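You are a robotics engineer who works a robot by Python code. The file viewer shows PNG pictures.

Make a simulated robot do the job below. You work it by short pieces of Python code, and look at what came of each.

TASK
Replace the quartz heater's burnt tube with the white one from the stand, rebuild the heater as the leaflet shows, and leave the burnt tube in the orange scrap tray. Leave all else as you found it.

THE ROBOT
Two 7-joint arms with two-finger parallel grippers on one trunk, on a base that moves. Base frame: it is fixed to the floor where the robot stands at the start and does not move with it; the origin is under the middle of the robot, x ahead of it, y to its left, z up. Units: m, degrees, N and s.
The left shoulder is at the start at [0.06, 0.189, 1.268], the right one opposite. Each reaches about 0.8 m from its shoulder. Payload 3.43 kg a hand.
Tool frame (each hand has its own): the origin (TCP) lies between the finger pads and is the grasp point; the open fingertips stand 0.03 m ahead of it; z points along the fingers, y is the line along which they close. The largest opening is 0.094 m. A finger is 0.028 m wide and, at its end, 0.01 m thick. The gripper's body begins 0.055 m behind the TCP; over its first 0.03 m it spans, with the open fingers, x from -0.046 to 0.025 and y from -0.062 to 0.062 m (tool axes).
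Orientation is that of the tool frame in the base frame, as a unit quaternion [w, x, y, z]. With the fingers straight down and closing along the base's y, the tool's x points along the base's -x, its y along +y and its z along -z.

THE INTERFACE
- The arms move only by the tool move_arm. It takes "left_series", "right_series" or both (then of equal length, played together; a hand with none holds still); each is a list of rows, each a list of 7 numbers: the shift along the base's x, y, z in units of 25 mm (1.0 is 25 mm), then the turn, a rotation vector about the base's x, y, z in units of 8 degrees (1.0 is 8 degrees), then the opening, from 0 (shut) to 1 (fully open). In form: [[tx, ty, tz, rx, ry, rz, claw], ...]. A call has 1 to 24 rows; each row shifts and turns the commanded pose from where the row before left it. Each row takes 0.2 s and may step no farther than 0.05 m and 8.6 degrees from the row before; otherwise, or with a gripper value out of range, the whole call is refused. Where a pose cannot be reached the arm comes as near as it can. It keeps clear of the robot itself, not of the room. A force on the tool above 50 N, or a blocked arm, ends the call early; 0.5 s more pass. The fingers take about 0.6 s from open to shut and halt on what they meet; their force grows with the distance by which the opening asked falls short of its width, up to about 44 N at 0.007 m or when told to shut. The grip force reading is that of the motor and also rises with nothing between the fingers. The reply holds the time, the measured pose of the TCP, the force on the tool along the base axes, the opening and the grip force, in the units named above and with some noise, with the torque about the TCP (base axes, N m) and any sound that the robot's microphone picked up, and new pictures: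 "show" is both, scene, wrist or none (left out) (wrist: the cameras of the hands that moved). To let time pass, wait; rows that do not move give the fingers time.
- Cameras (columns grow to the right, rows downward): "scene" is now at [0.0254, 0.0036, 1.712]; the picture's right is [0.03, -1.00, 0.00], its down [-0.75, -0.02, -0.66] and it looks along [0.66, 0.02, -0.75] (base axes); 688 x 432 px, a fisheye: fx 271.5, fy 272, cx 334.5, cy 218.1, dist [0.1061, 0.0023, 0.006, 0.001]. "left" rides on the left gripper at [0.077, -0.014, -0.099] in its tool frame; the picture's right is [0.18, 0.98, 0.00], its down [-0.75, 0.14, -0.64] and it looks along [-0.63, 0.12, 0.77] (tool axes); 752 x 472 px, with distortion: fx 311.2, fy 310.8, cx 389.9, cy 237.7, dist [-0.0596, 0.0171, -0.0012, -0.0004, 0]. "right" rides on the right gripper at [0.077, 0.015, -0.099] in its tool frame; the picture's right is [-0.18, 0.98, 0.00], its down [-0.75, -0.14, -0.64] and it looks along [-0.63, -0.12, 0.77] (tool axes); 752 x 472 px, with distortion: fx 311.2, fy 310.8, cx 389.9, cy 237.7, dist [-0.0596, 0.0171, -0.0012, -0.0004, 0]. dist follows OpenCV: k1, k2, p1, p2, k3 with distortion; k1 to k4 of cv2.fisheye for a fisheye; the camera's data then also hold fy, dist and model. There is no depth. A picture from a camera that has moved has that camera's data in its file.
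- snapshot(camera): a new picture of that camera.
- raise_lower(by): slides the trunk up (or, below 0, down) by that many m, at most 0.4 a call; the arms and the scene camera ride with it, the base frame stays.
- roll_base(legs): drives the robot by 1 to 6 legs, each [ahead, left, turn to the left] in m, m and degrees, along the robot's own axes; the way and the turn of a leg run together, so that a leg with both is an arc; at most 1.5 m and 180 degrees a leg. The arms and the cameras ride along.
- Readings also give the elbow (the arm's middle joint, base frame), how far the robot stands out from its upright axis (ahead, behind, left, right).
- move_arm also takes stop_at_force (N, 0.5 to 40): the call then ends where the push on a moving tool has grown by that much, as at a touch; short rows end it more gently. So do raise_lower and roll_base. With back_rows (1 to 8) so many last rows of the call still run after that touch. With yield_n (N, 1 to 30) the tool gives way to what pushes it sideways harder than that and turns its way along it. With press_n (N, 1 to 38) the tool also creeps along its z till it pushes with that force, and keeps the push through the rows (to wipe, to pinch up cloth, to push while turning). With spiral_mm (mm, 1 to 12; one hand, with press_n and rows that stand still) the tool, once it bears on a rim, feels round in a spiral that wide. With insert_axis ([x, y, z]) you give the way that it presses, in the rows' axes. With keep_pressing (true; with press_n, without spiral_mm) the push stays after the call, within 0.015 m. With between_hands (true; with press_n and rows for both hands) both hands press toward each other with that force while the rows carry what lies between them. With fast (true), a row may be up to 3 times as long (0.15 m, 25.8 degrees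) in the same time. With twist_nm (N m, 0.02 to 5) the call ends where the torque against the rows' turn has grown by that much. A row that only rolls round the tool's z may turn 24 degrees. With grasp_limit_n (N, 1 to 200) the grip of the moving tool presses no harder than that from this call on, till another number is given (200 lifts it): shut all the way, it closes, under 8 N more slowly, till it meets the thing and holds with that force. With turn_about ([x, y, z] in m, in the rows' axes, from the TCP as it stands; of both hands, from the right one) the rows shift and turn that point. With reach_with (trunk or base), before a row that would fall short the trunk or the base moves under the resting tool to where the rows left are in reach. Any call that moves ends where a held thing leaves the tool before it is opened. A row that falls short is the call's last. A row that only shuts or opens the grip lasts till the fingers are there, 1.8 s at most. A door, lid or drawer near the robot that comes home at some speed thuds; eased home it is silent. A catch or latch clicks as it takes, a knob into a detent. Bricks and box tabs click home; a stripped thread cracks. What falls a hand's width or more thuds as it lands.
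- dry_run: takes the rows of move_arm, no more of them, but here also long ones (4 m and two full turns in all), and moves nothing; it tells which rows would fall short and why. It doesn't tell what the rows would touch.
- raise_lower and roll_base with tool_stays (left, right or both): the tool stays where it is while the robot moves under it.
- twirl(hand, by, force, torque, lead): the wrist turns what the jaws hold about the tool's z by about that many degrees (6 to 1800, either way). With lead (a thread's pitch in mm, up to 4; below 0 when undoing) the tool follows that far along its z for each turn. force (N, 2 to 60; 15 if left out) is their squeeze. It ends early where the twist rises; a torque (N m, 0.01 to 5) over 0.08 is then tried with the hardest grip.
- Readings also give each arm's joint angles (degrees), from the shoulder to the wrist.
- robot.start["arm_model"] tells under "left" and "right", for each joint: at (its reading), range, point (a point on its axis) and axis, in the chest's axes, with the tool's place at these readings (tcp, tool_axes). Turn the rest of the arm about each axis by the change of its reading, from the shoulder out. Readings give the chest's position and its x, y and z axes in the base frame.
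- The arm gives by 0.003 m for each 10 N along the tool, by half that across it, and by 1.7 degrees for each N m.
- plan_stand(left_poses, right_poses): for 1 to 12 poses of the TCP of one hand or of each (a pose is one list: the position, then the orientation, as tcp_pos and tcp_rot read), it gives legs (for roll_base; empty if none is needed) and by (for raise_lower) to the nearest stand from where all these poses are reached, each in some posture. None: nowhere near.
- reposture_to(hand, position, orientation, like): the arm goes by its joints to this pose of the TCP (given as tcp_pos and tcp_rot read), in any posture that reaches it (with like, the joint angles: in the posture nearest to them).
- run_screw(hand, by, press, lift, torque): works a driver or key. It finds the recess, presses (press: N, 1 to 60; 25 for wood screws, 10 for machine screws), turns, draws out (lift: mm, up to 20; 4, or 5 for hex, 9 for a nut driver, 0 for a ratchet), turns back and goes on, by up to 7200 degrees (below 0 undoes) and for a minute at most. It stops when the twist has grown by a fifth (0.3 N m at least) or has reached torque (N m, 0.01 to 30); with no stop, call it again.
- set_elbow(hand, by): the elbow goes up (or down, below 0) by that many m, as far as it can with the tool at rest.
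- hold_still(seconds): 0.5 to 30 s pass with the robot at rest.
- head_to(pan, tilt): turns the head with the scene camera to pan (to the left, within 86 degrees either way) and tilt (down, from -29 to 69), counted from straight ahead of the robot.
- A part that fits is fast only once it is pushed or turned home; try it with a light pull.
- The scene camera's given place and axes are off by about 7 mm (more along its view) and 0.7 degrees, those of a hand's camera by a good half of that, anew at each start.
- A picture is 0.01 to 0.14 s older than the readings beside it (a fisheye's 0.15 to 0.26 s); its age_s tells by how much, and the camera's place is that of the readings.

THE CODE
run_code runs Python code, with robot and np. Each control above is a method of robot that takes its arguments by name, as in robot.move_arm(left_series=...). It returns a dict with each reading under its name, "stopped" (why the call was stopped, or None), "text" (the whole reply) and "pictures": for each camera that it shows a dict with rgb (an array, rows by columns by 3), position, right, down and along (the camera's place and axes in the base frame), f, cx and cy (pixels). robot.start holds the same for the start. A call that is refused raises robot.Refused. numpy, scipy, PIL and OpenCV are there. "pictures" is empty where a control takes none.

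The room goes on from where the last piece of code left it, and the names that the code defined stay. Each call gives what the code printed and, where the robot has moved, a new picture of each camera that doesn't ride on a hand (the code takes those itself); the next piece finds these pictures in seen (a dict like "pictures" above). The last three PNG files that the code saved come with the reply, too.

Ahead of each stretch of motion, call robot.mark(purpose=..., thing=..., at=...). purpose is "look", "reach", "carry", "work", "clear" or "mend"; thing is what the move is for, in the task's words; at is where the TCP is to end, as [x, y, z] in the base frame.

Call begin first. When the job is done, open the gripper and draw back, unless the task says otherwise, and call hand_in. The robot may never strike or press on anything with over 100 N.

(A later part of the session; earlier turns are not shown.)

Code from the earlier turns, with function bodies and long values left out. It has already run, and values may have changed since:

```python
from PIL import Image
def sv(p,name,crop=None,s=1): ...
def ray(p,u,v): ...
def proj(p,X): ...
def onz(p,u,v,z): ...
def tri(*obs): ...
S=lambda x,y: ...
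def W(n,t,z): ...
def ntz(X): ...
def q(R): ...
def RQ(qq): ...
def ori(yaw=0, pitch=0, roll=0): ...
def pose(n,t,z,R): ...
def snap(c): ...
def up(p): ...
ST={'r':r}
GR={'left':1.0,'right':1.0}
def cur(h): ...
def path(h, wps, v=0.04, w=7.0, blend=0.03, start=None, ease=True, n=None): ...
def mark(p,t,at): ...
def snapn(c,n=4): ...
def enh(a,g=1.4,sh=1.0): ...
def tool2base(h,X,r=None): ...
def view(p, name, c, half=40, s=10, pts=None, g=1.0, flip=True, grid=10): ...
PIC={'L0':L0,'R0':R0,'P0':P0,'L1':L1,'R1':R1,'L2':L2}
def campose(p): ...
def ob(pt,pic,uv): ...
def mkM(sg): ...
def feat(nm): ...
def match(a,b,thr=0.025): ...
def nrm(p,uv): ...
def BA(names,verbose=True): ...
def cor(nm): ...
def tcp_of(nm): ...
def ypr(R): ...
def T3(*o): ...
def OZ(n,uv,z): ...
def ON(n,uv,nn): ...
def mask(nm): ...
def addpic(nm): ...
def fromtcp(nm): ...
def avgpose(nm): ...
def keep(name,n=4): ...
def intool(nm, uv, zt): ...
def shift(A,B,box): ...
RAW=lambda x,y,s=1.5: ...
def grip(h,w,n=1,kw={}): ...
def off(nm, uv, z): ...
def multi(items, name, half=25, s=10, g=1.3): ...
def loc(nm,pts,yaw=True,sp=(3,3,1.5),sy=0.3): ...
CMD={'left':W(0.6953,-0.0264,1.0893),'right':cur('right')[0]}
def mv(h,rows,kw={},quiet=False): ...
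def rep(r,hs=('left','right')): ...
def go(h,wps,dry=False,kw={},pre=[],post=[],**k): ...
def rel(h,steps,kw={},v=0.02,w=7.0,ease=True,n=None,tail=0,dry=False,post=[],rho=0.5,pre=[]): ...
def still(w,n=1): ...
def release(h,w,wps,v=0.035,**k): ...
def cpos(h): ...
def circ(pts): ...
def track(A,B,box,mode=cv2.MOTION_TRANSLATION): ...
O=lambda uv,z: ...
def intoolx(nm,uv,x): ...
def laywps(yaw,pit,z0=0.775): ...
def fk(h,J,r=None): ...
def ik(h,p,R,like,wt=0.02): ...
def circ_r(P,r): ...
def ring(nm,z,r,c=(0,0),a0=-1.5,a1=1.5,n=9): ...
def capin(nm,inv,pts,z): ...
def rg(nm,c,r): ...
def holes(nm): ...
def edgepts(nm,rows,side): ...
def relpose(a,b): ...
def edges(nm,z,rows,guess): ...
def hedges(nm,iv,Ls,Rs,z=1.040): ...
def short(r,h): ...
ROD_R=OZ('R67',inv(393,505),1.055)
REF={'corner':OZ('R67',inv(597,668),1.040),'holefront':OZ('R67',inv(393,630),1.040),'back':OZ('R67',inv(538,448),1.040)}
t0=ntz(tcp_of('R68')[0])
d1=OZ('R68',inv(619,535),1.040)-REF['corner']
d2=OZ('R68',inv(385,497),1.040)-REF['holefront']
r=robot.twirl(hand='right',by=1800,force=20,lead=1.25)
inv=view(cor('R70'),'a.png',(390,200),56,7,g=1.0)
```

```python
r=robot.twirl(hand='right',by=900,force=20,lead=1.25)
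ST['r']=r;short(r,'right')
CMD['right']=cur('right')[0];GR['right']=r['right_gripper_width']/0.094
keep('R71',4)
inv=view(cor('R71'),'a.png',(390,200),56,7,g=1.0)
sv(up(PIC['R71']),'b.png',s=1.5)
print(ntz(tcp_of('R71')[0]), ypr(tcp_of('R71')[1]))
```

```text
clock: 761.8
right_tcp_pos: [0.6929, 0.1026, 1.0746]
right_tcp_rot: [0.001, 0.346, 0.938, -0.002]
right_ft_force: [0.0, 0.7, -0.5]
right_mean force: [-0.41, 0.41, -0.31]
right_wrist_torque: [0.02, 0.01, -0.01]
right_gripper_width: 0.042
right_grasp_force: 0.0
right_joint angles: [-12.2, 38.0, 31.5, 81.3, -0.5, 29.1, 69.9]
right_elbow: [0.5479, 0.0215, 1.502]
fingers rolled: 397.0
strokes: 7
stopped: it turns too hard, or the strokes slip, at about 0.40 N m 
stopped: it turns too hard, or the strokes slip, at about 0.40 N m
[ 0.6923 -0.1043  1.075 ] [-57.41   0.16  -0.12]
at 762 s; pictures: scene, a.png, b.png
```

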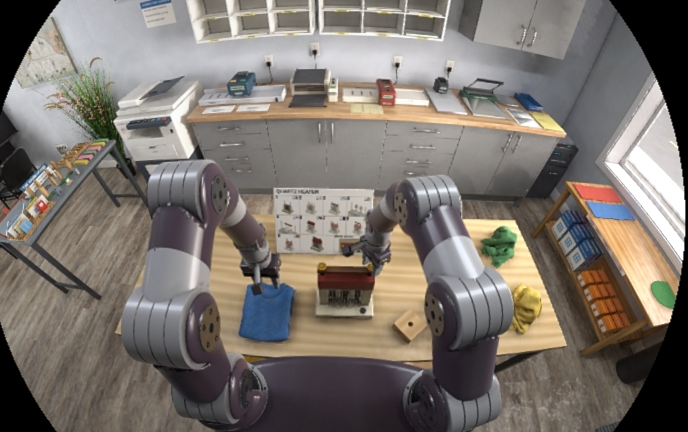

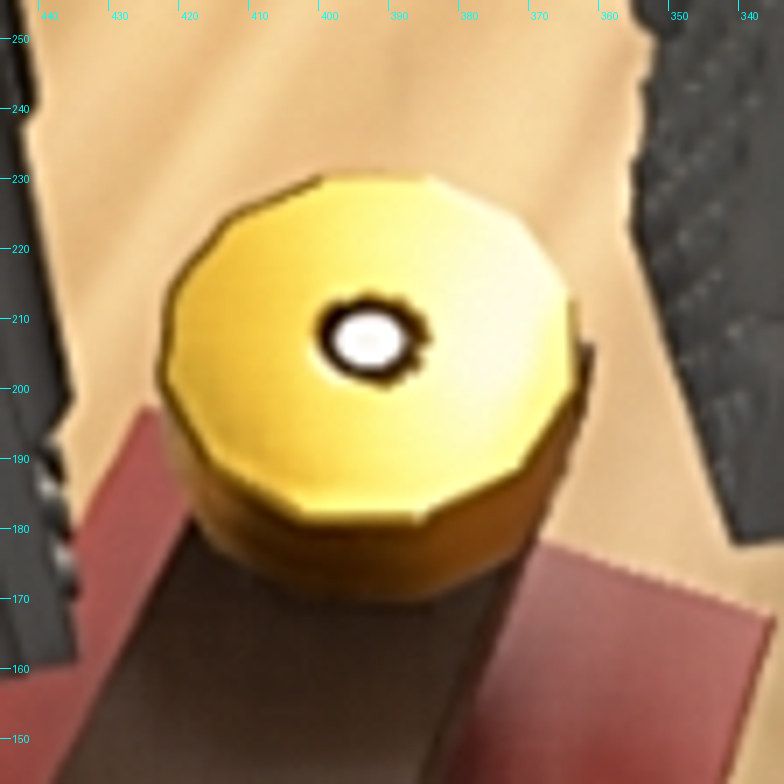

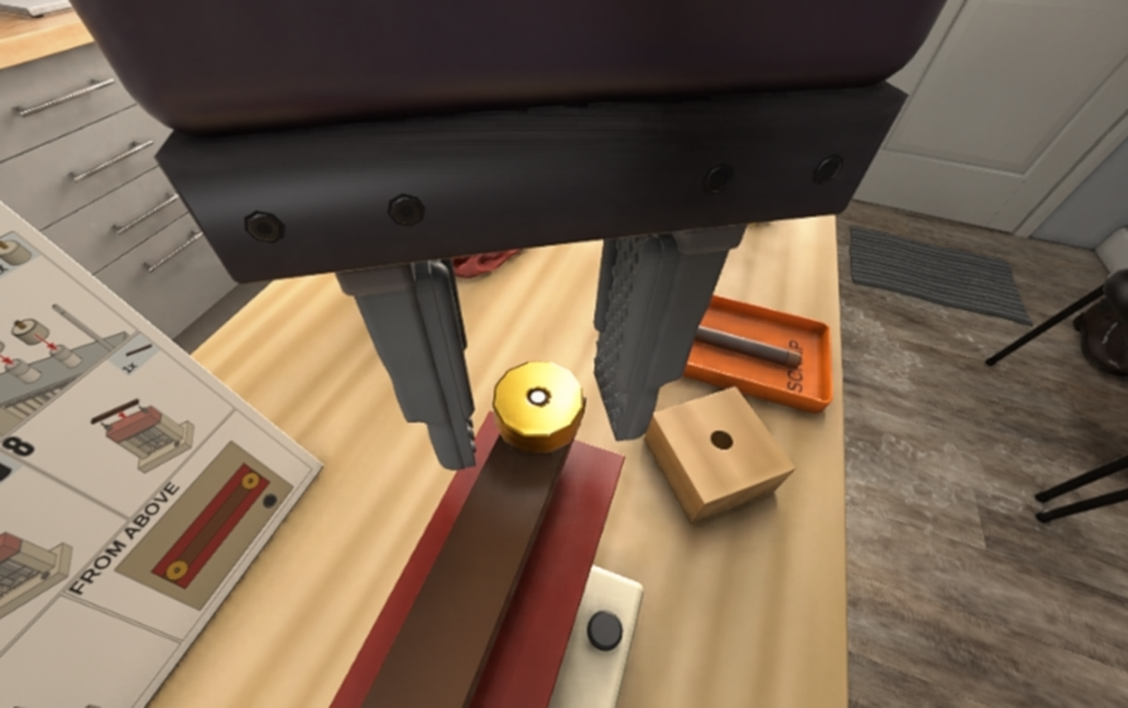

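```python
p=cpos('right');print(p)
wR=[((p[0],p[1],1.118),None,0.05,0.025),((0.655,-0.16,1.132),ori(-32,0,0),0.06),((0.59,-0.245,1.12),ori(0,0,0),0.06)]
go('right',wR,dry=True,v=0.035)
```

```text
[ 0.6928 -0.1033  1.0746]
12 every row is in reach
at 762 s; pictures: scene
```

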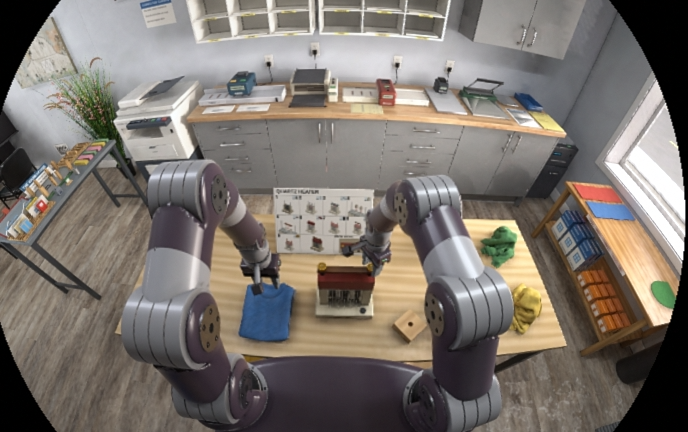

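```python
mark('clear','right brass nut',(0.59,-0.245,1.12))
r=go('right',wR,v=0.035)
keep('R72',6);keep('L64',6);keep('P8',8)
sv(up(PIC['R72']),'a.png',s=1.5)
sv(up(PIC['L64']),'b.png',s=1.5)
sv(PIC['P8'],'c.png',crop=(230,170,560,370),s=3.5)
print(list(PIC.keys()))
```

```text
right ntz [ 0.5899 -0.2461  1.1178] ypr [0.1 0.  0.1] F [-0.2  0.7 -0.6] Tq [-0.01 -0.01 -0.03] w 0.0598 g 0.1 J [10.0, 15.1, 39.6, 106.0, 0.7, 19.1, -10.8]
t 764.8 stopped None chest z 1.3515 []
   track err mm [-0.1 -1.1 -2.2]
['L0', 'R0', 'P0', 'L1', 'R1', 'L2', 'P1', 'L3', 'R2', 'P2', 'L4', 'L5', 'L6', 'L7', 'L8', 'L9', 'P3', 'L10', 'L11', 'L12', 'L13', 'R3', 'R4', 'R5', 'R6', 'R7', 'R8', 'R9', 'L14', 'L15', 'L16', 'L17', 'L18', 'L19', 'L20', 'L21', 'L22', 'R10', 'R11', 'R12', 'L23', 'L24', 'L25', 'R13', 'L26', 'R14', 'L27', 'L28', 'R15', 'L29', 'R16', 'L30', 'R17', 'L31', 'L32', 'L33', 'R18', 'L34', 'R19', 'R20', 'R21', 'R22', 'R23', 'R24', 'R25', 'P4', 'R26', 'R27', 'R28', 'R29', 'R30', 'R31', 'R32', 'R33', 'R34', 'R35', 'R36', 'R37', 'R38', 'R39', 'R40', 'R41', 'R42', 'R43', 'L35', 'R44', 'L36', 'R45', 'L37', 'R46', 'L38', 'L39', 'R47', 'L40', 'R48', 'L41', 'L42', 'R49', 'L43', 'R50', 'P5', 'L44', 'R51', 'L45', 'R52', 'L46', 'L47', 'L48', 'R53', 'R54', 'R55', 'R56', 'R57', 'R58', 'L49', 'L50', 'L51', 'R59', 'L52', 'R60', 'P6', 'L53', 'R61', 'P7', 'L54', 'R62', 'L55', 'R63', 'L56', 'R64', 'L57', 'L58', 'L59', 'L60', 'L61', 'L62', 'R65', 'L63', 'R66', 'R67', 'R68', 'R69', 'R70', 'R71', 'R72', 'L64', 'P8']
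at 765 s; pictures: scene, a.png, b.png, c.png
```

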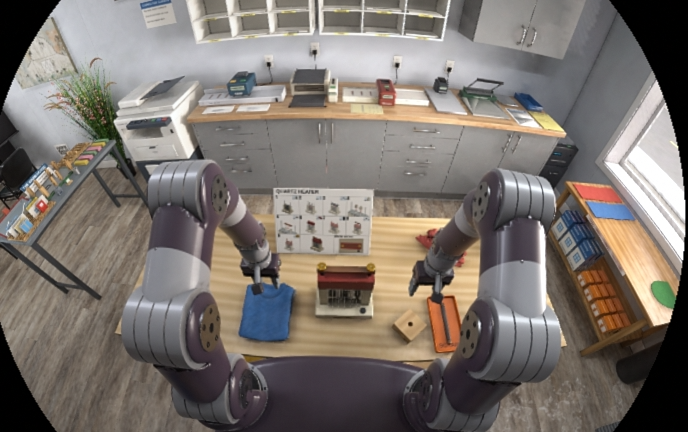

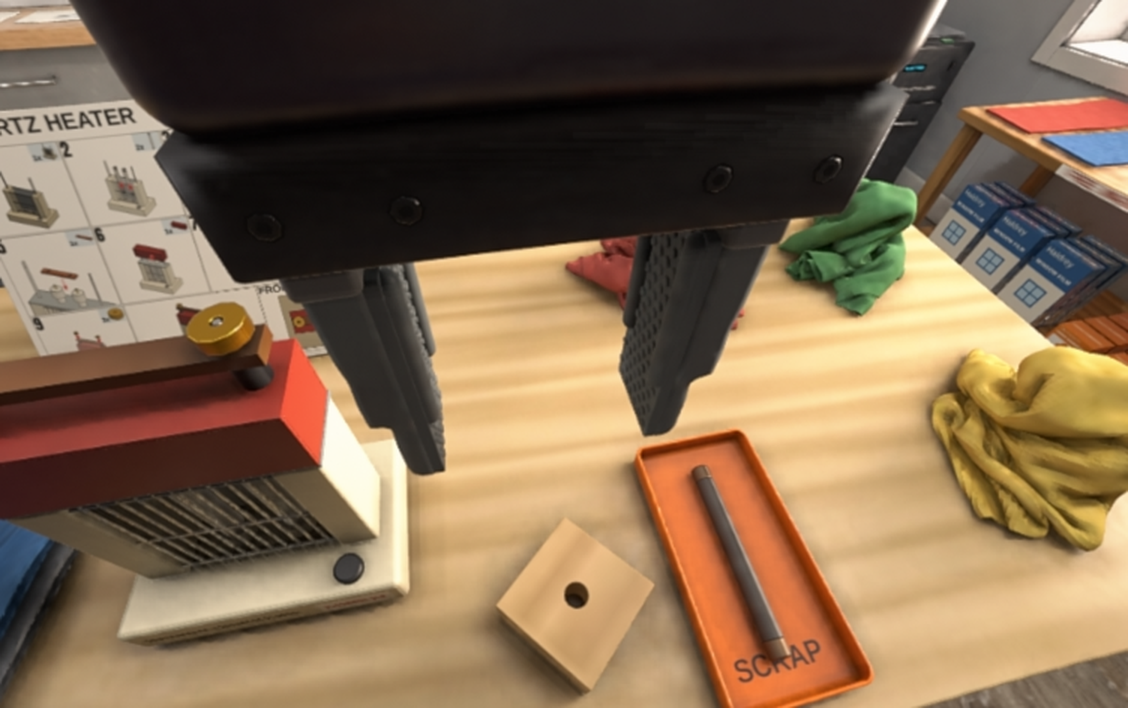

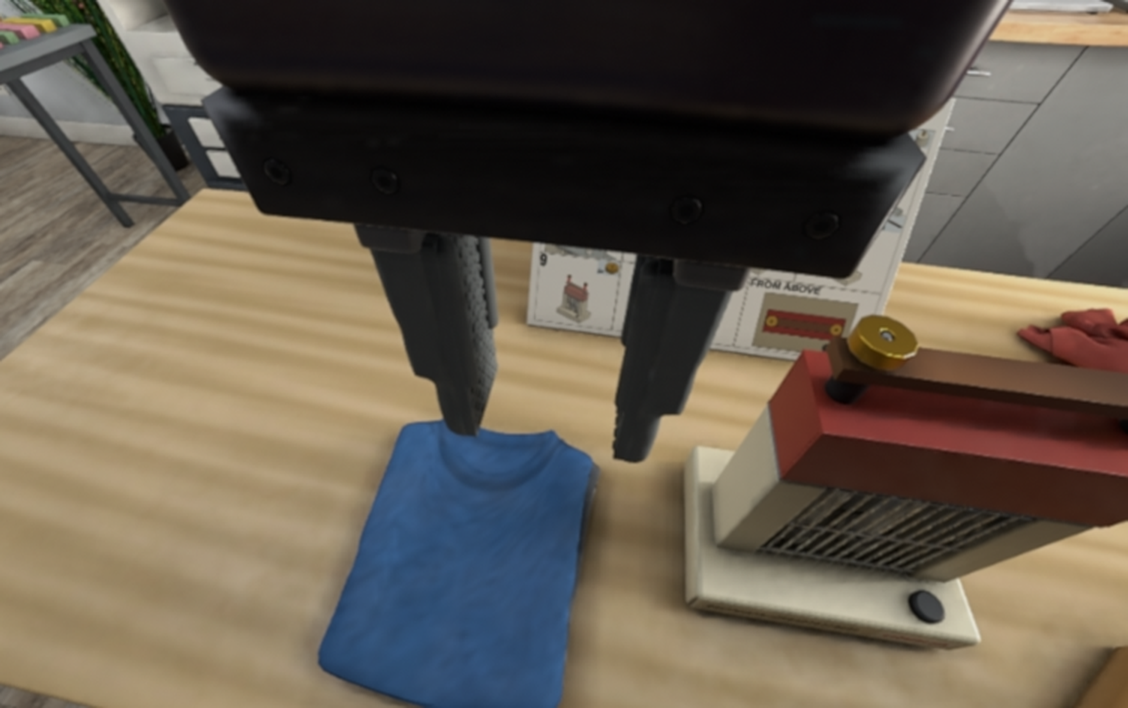

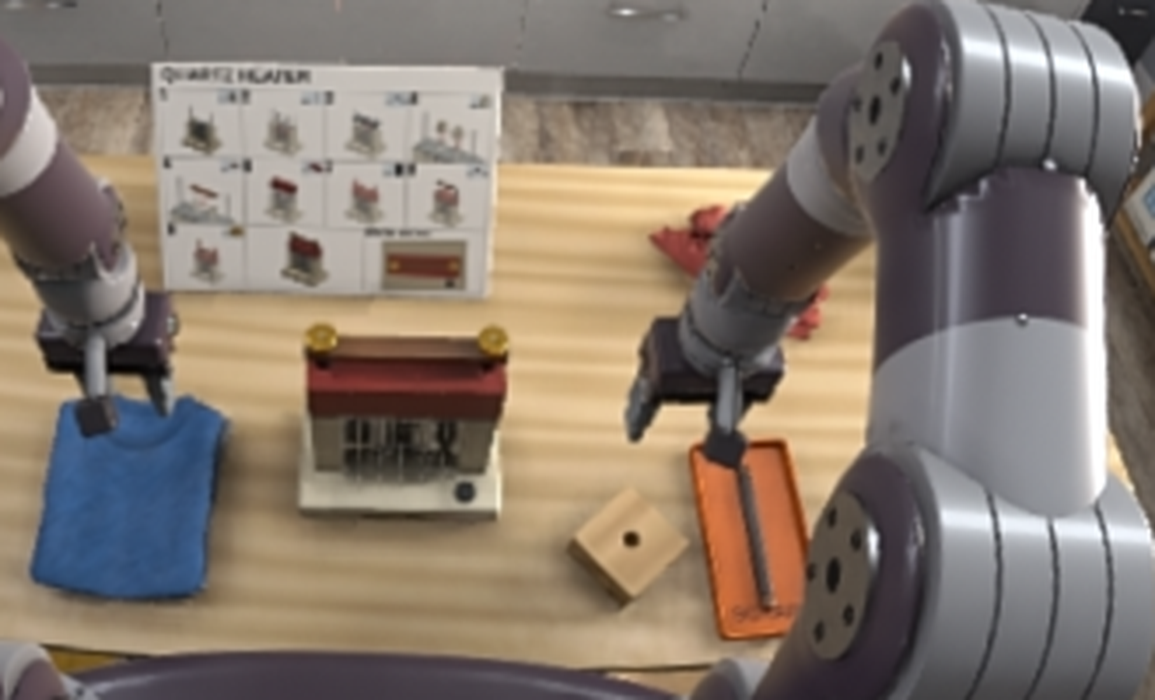

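```python
for k in ['P0','P1','P2','P8']: print(k, ntz(np.array(PIC[k]['position'])).round(3))
a=Image.fromarray(PIC['P2']['rgb']).resize((1376,864),Image.LANCZOS);a.save('a.png')
b=Image.fromarray(PIC['P8']['rgb']).resize((1376,864),Image.LANCZOS);b.save('b.png')
```

```text
P0 [ 0.025 -0.004  1.712]
P1 [ 0.246 -0.     1.712]
P2 [ 0.247 -0.     1.792]
P8 [ 0.246 -0.     1.796]
at 765 s; pictures: a.png, b.png
```

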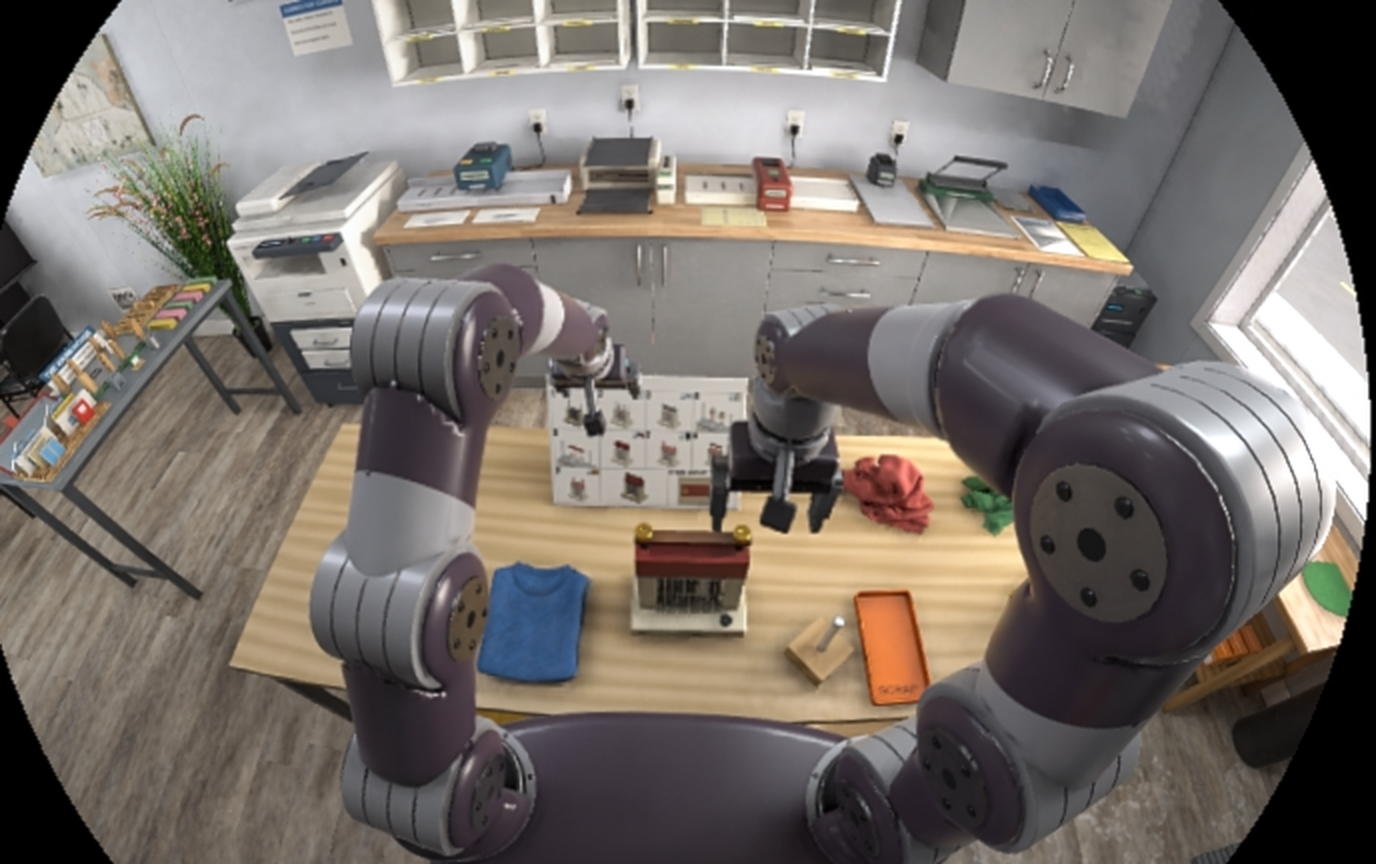

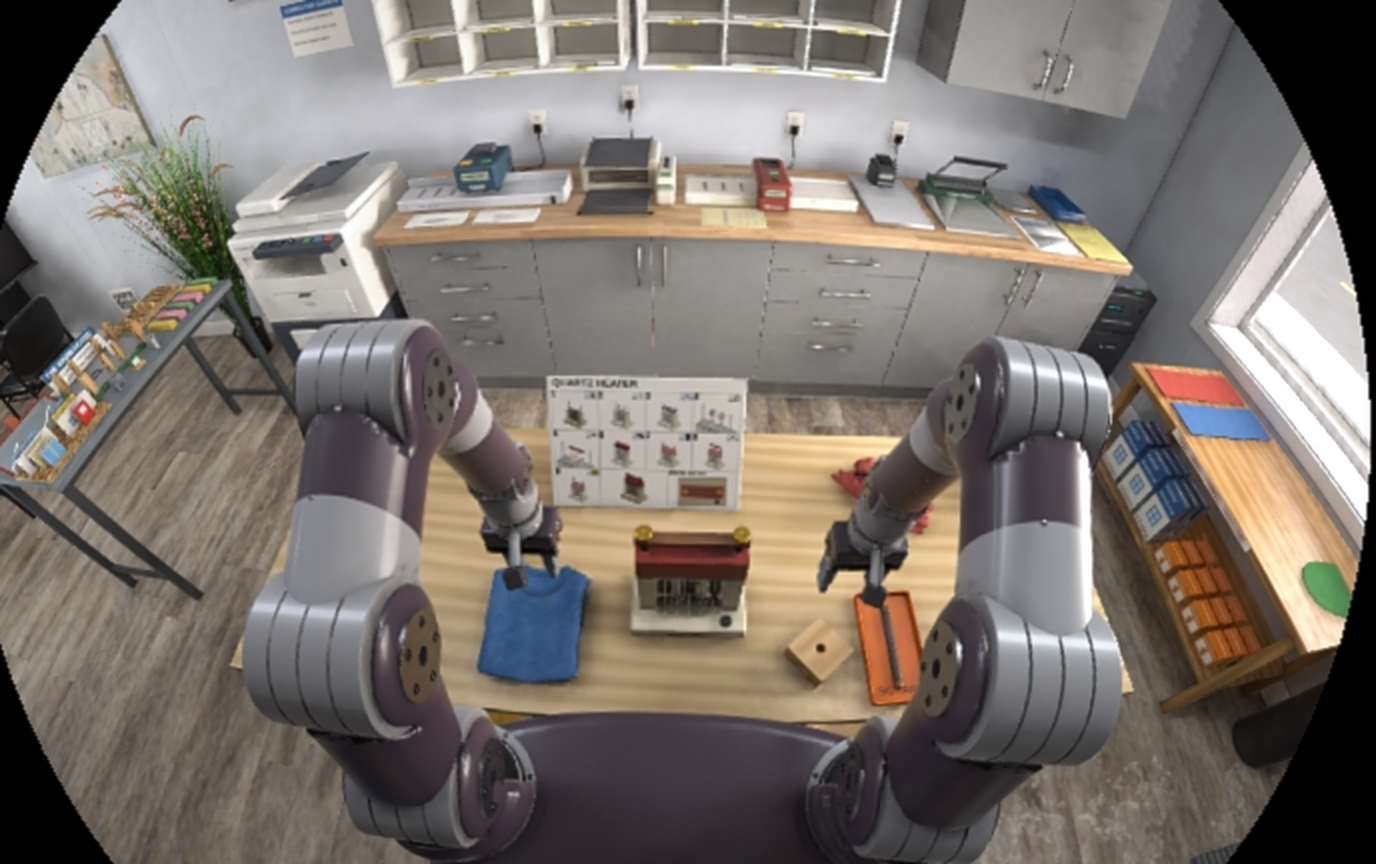

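Request:
hand_in()

```text
Handed in.
```

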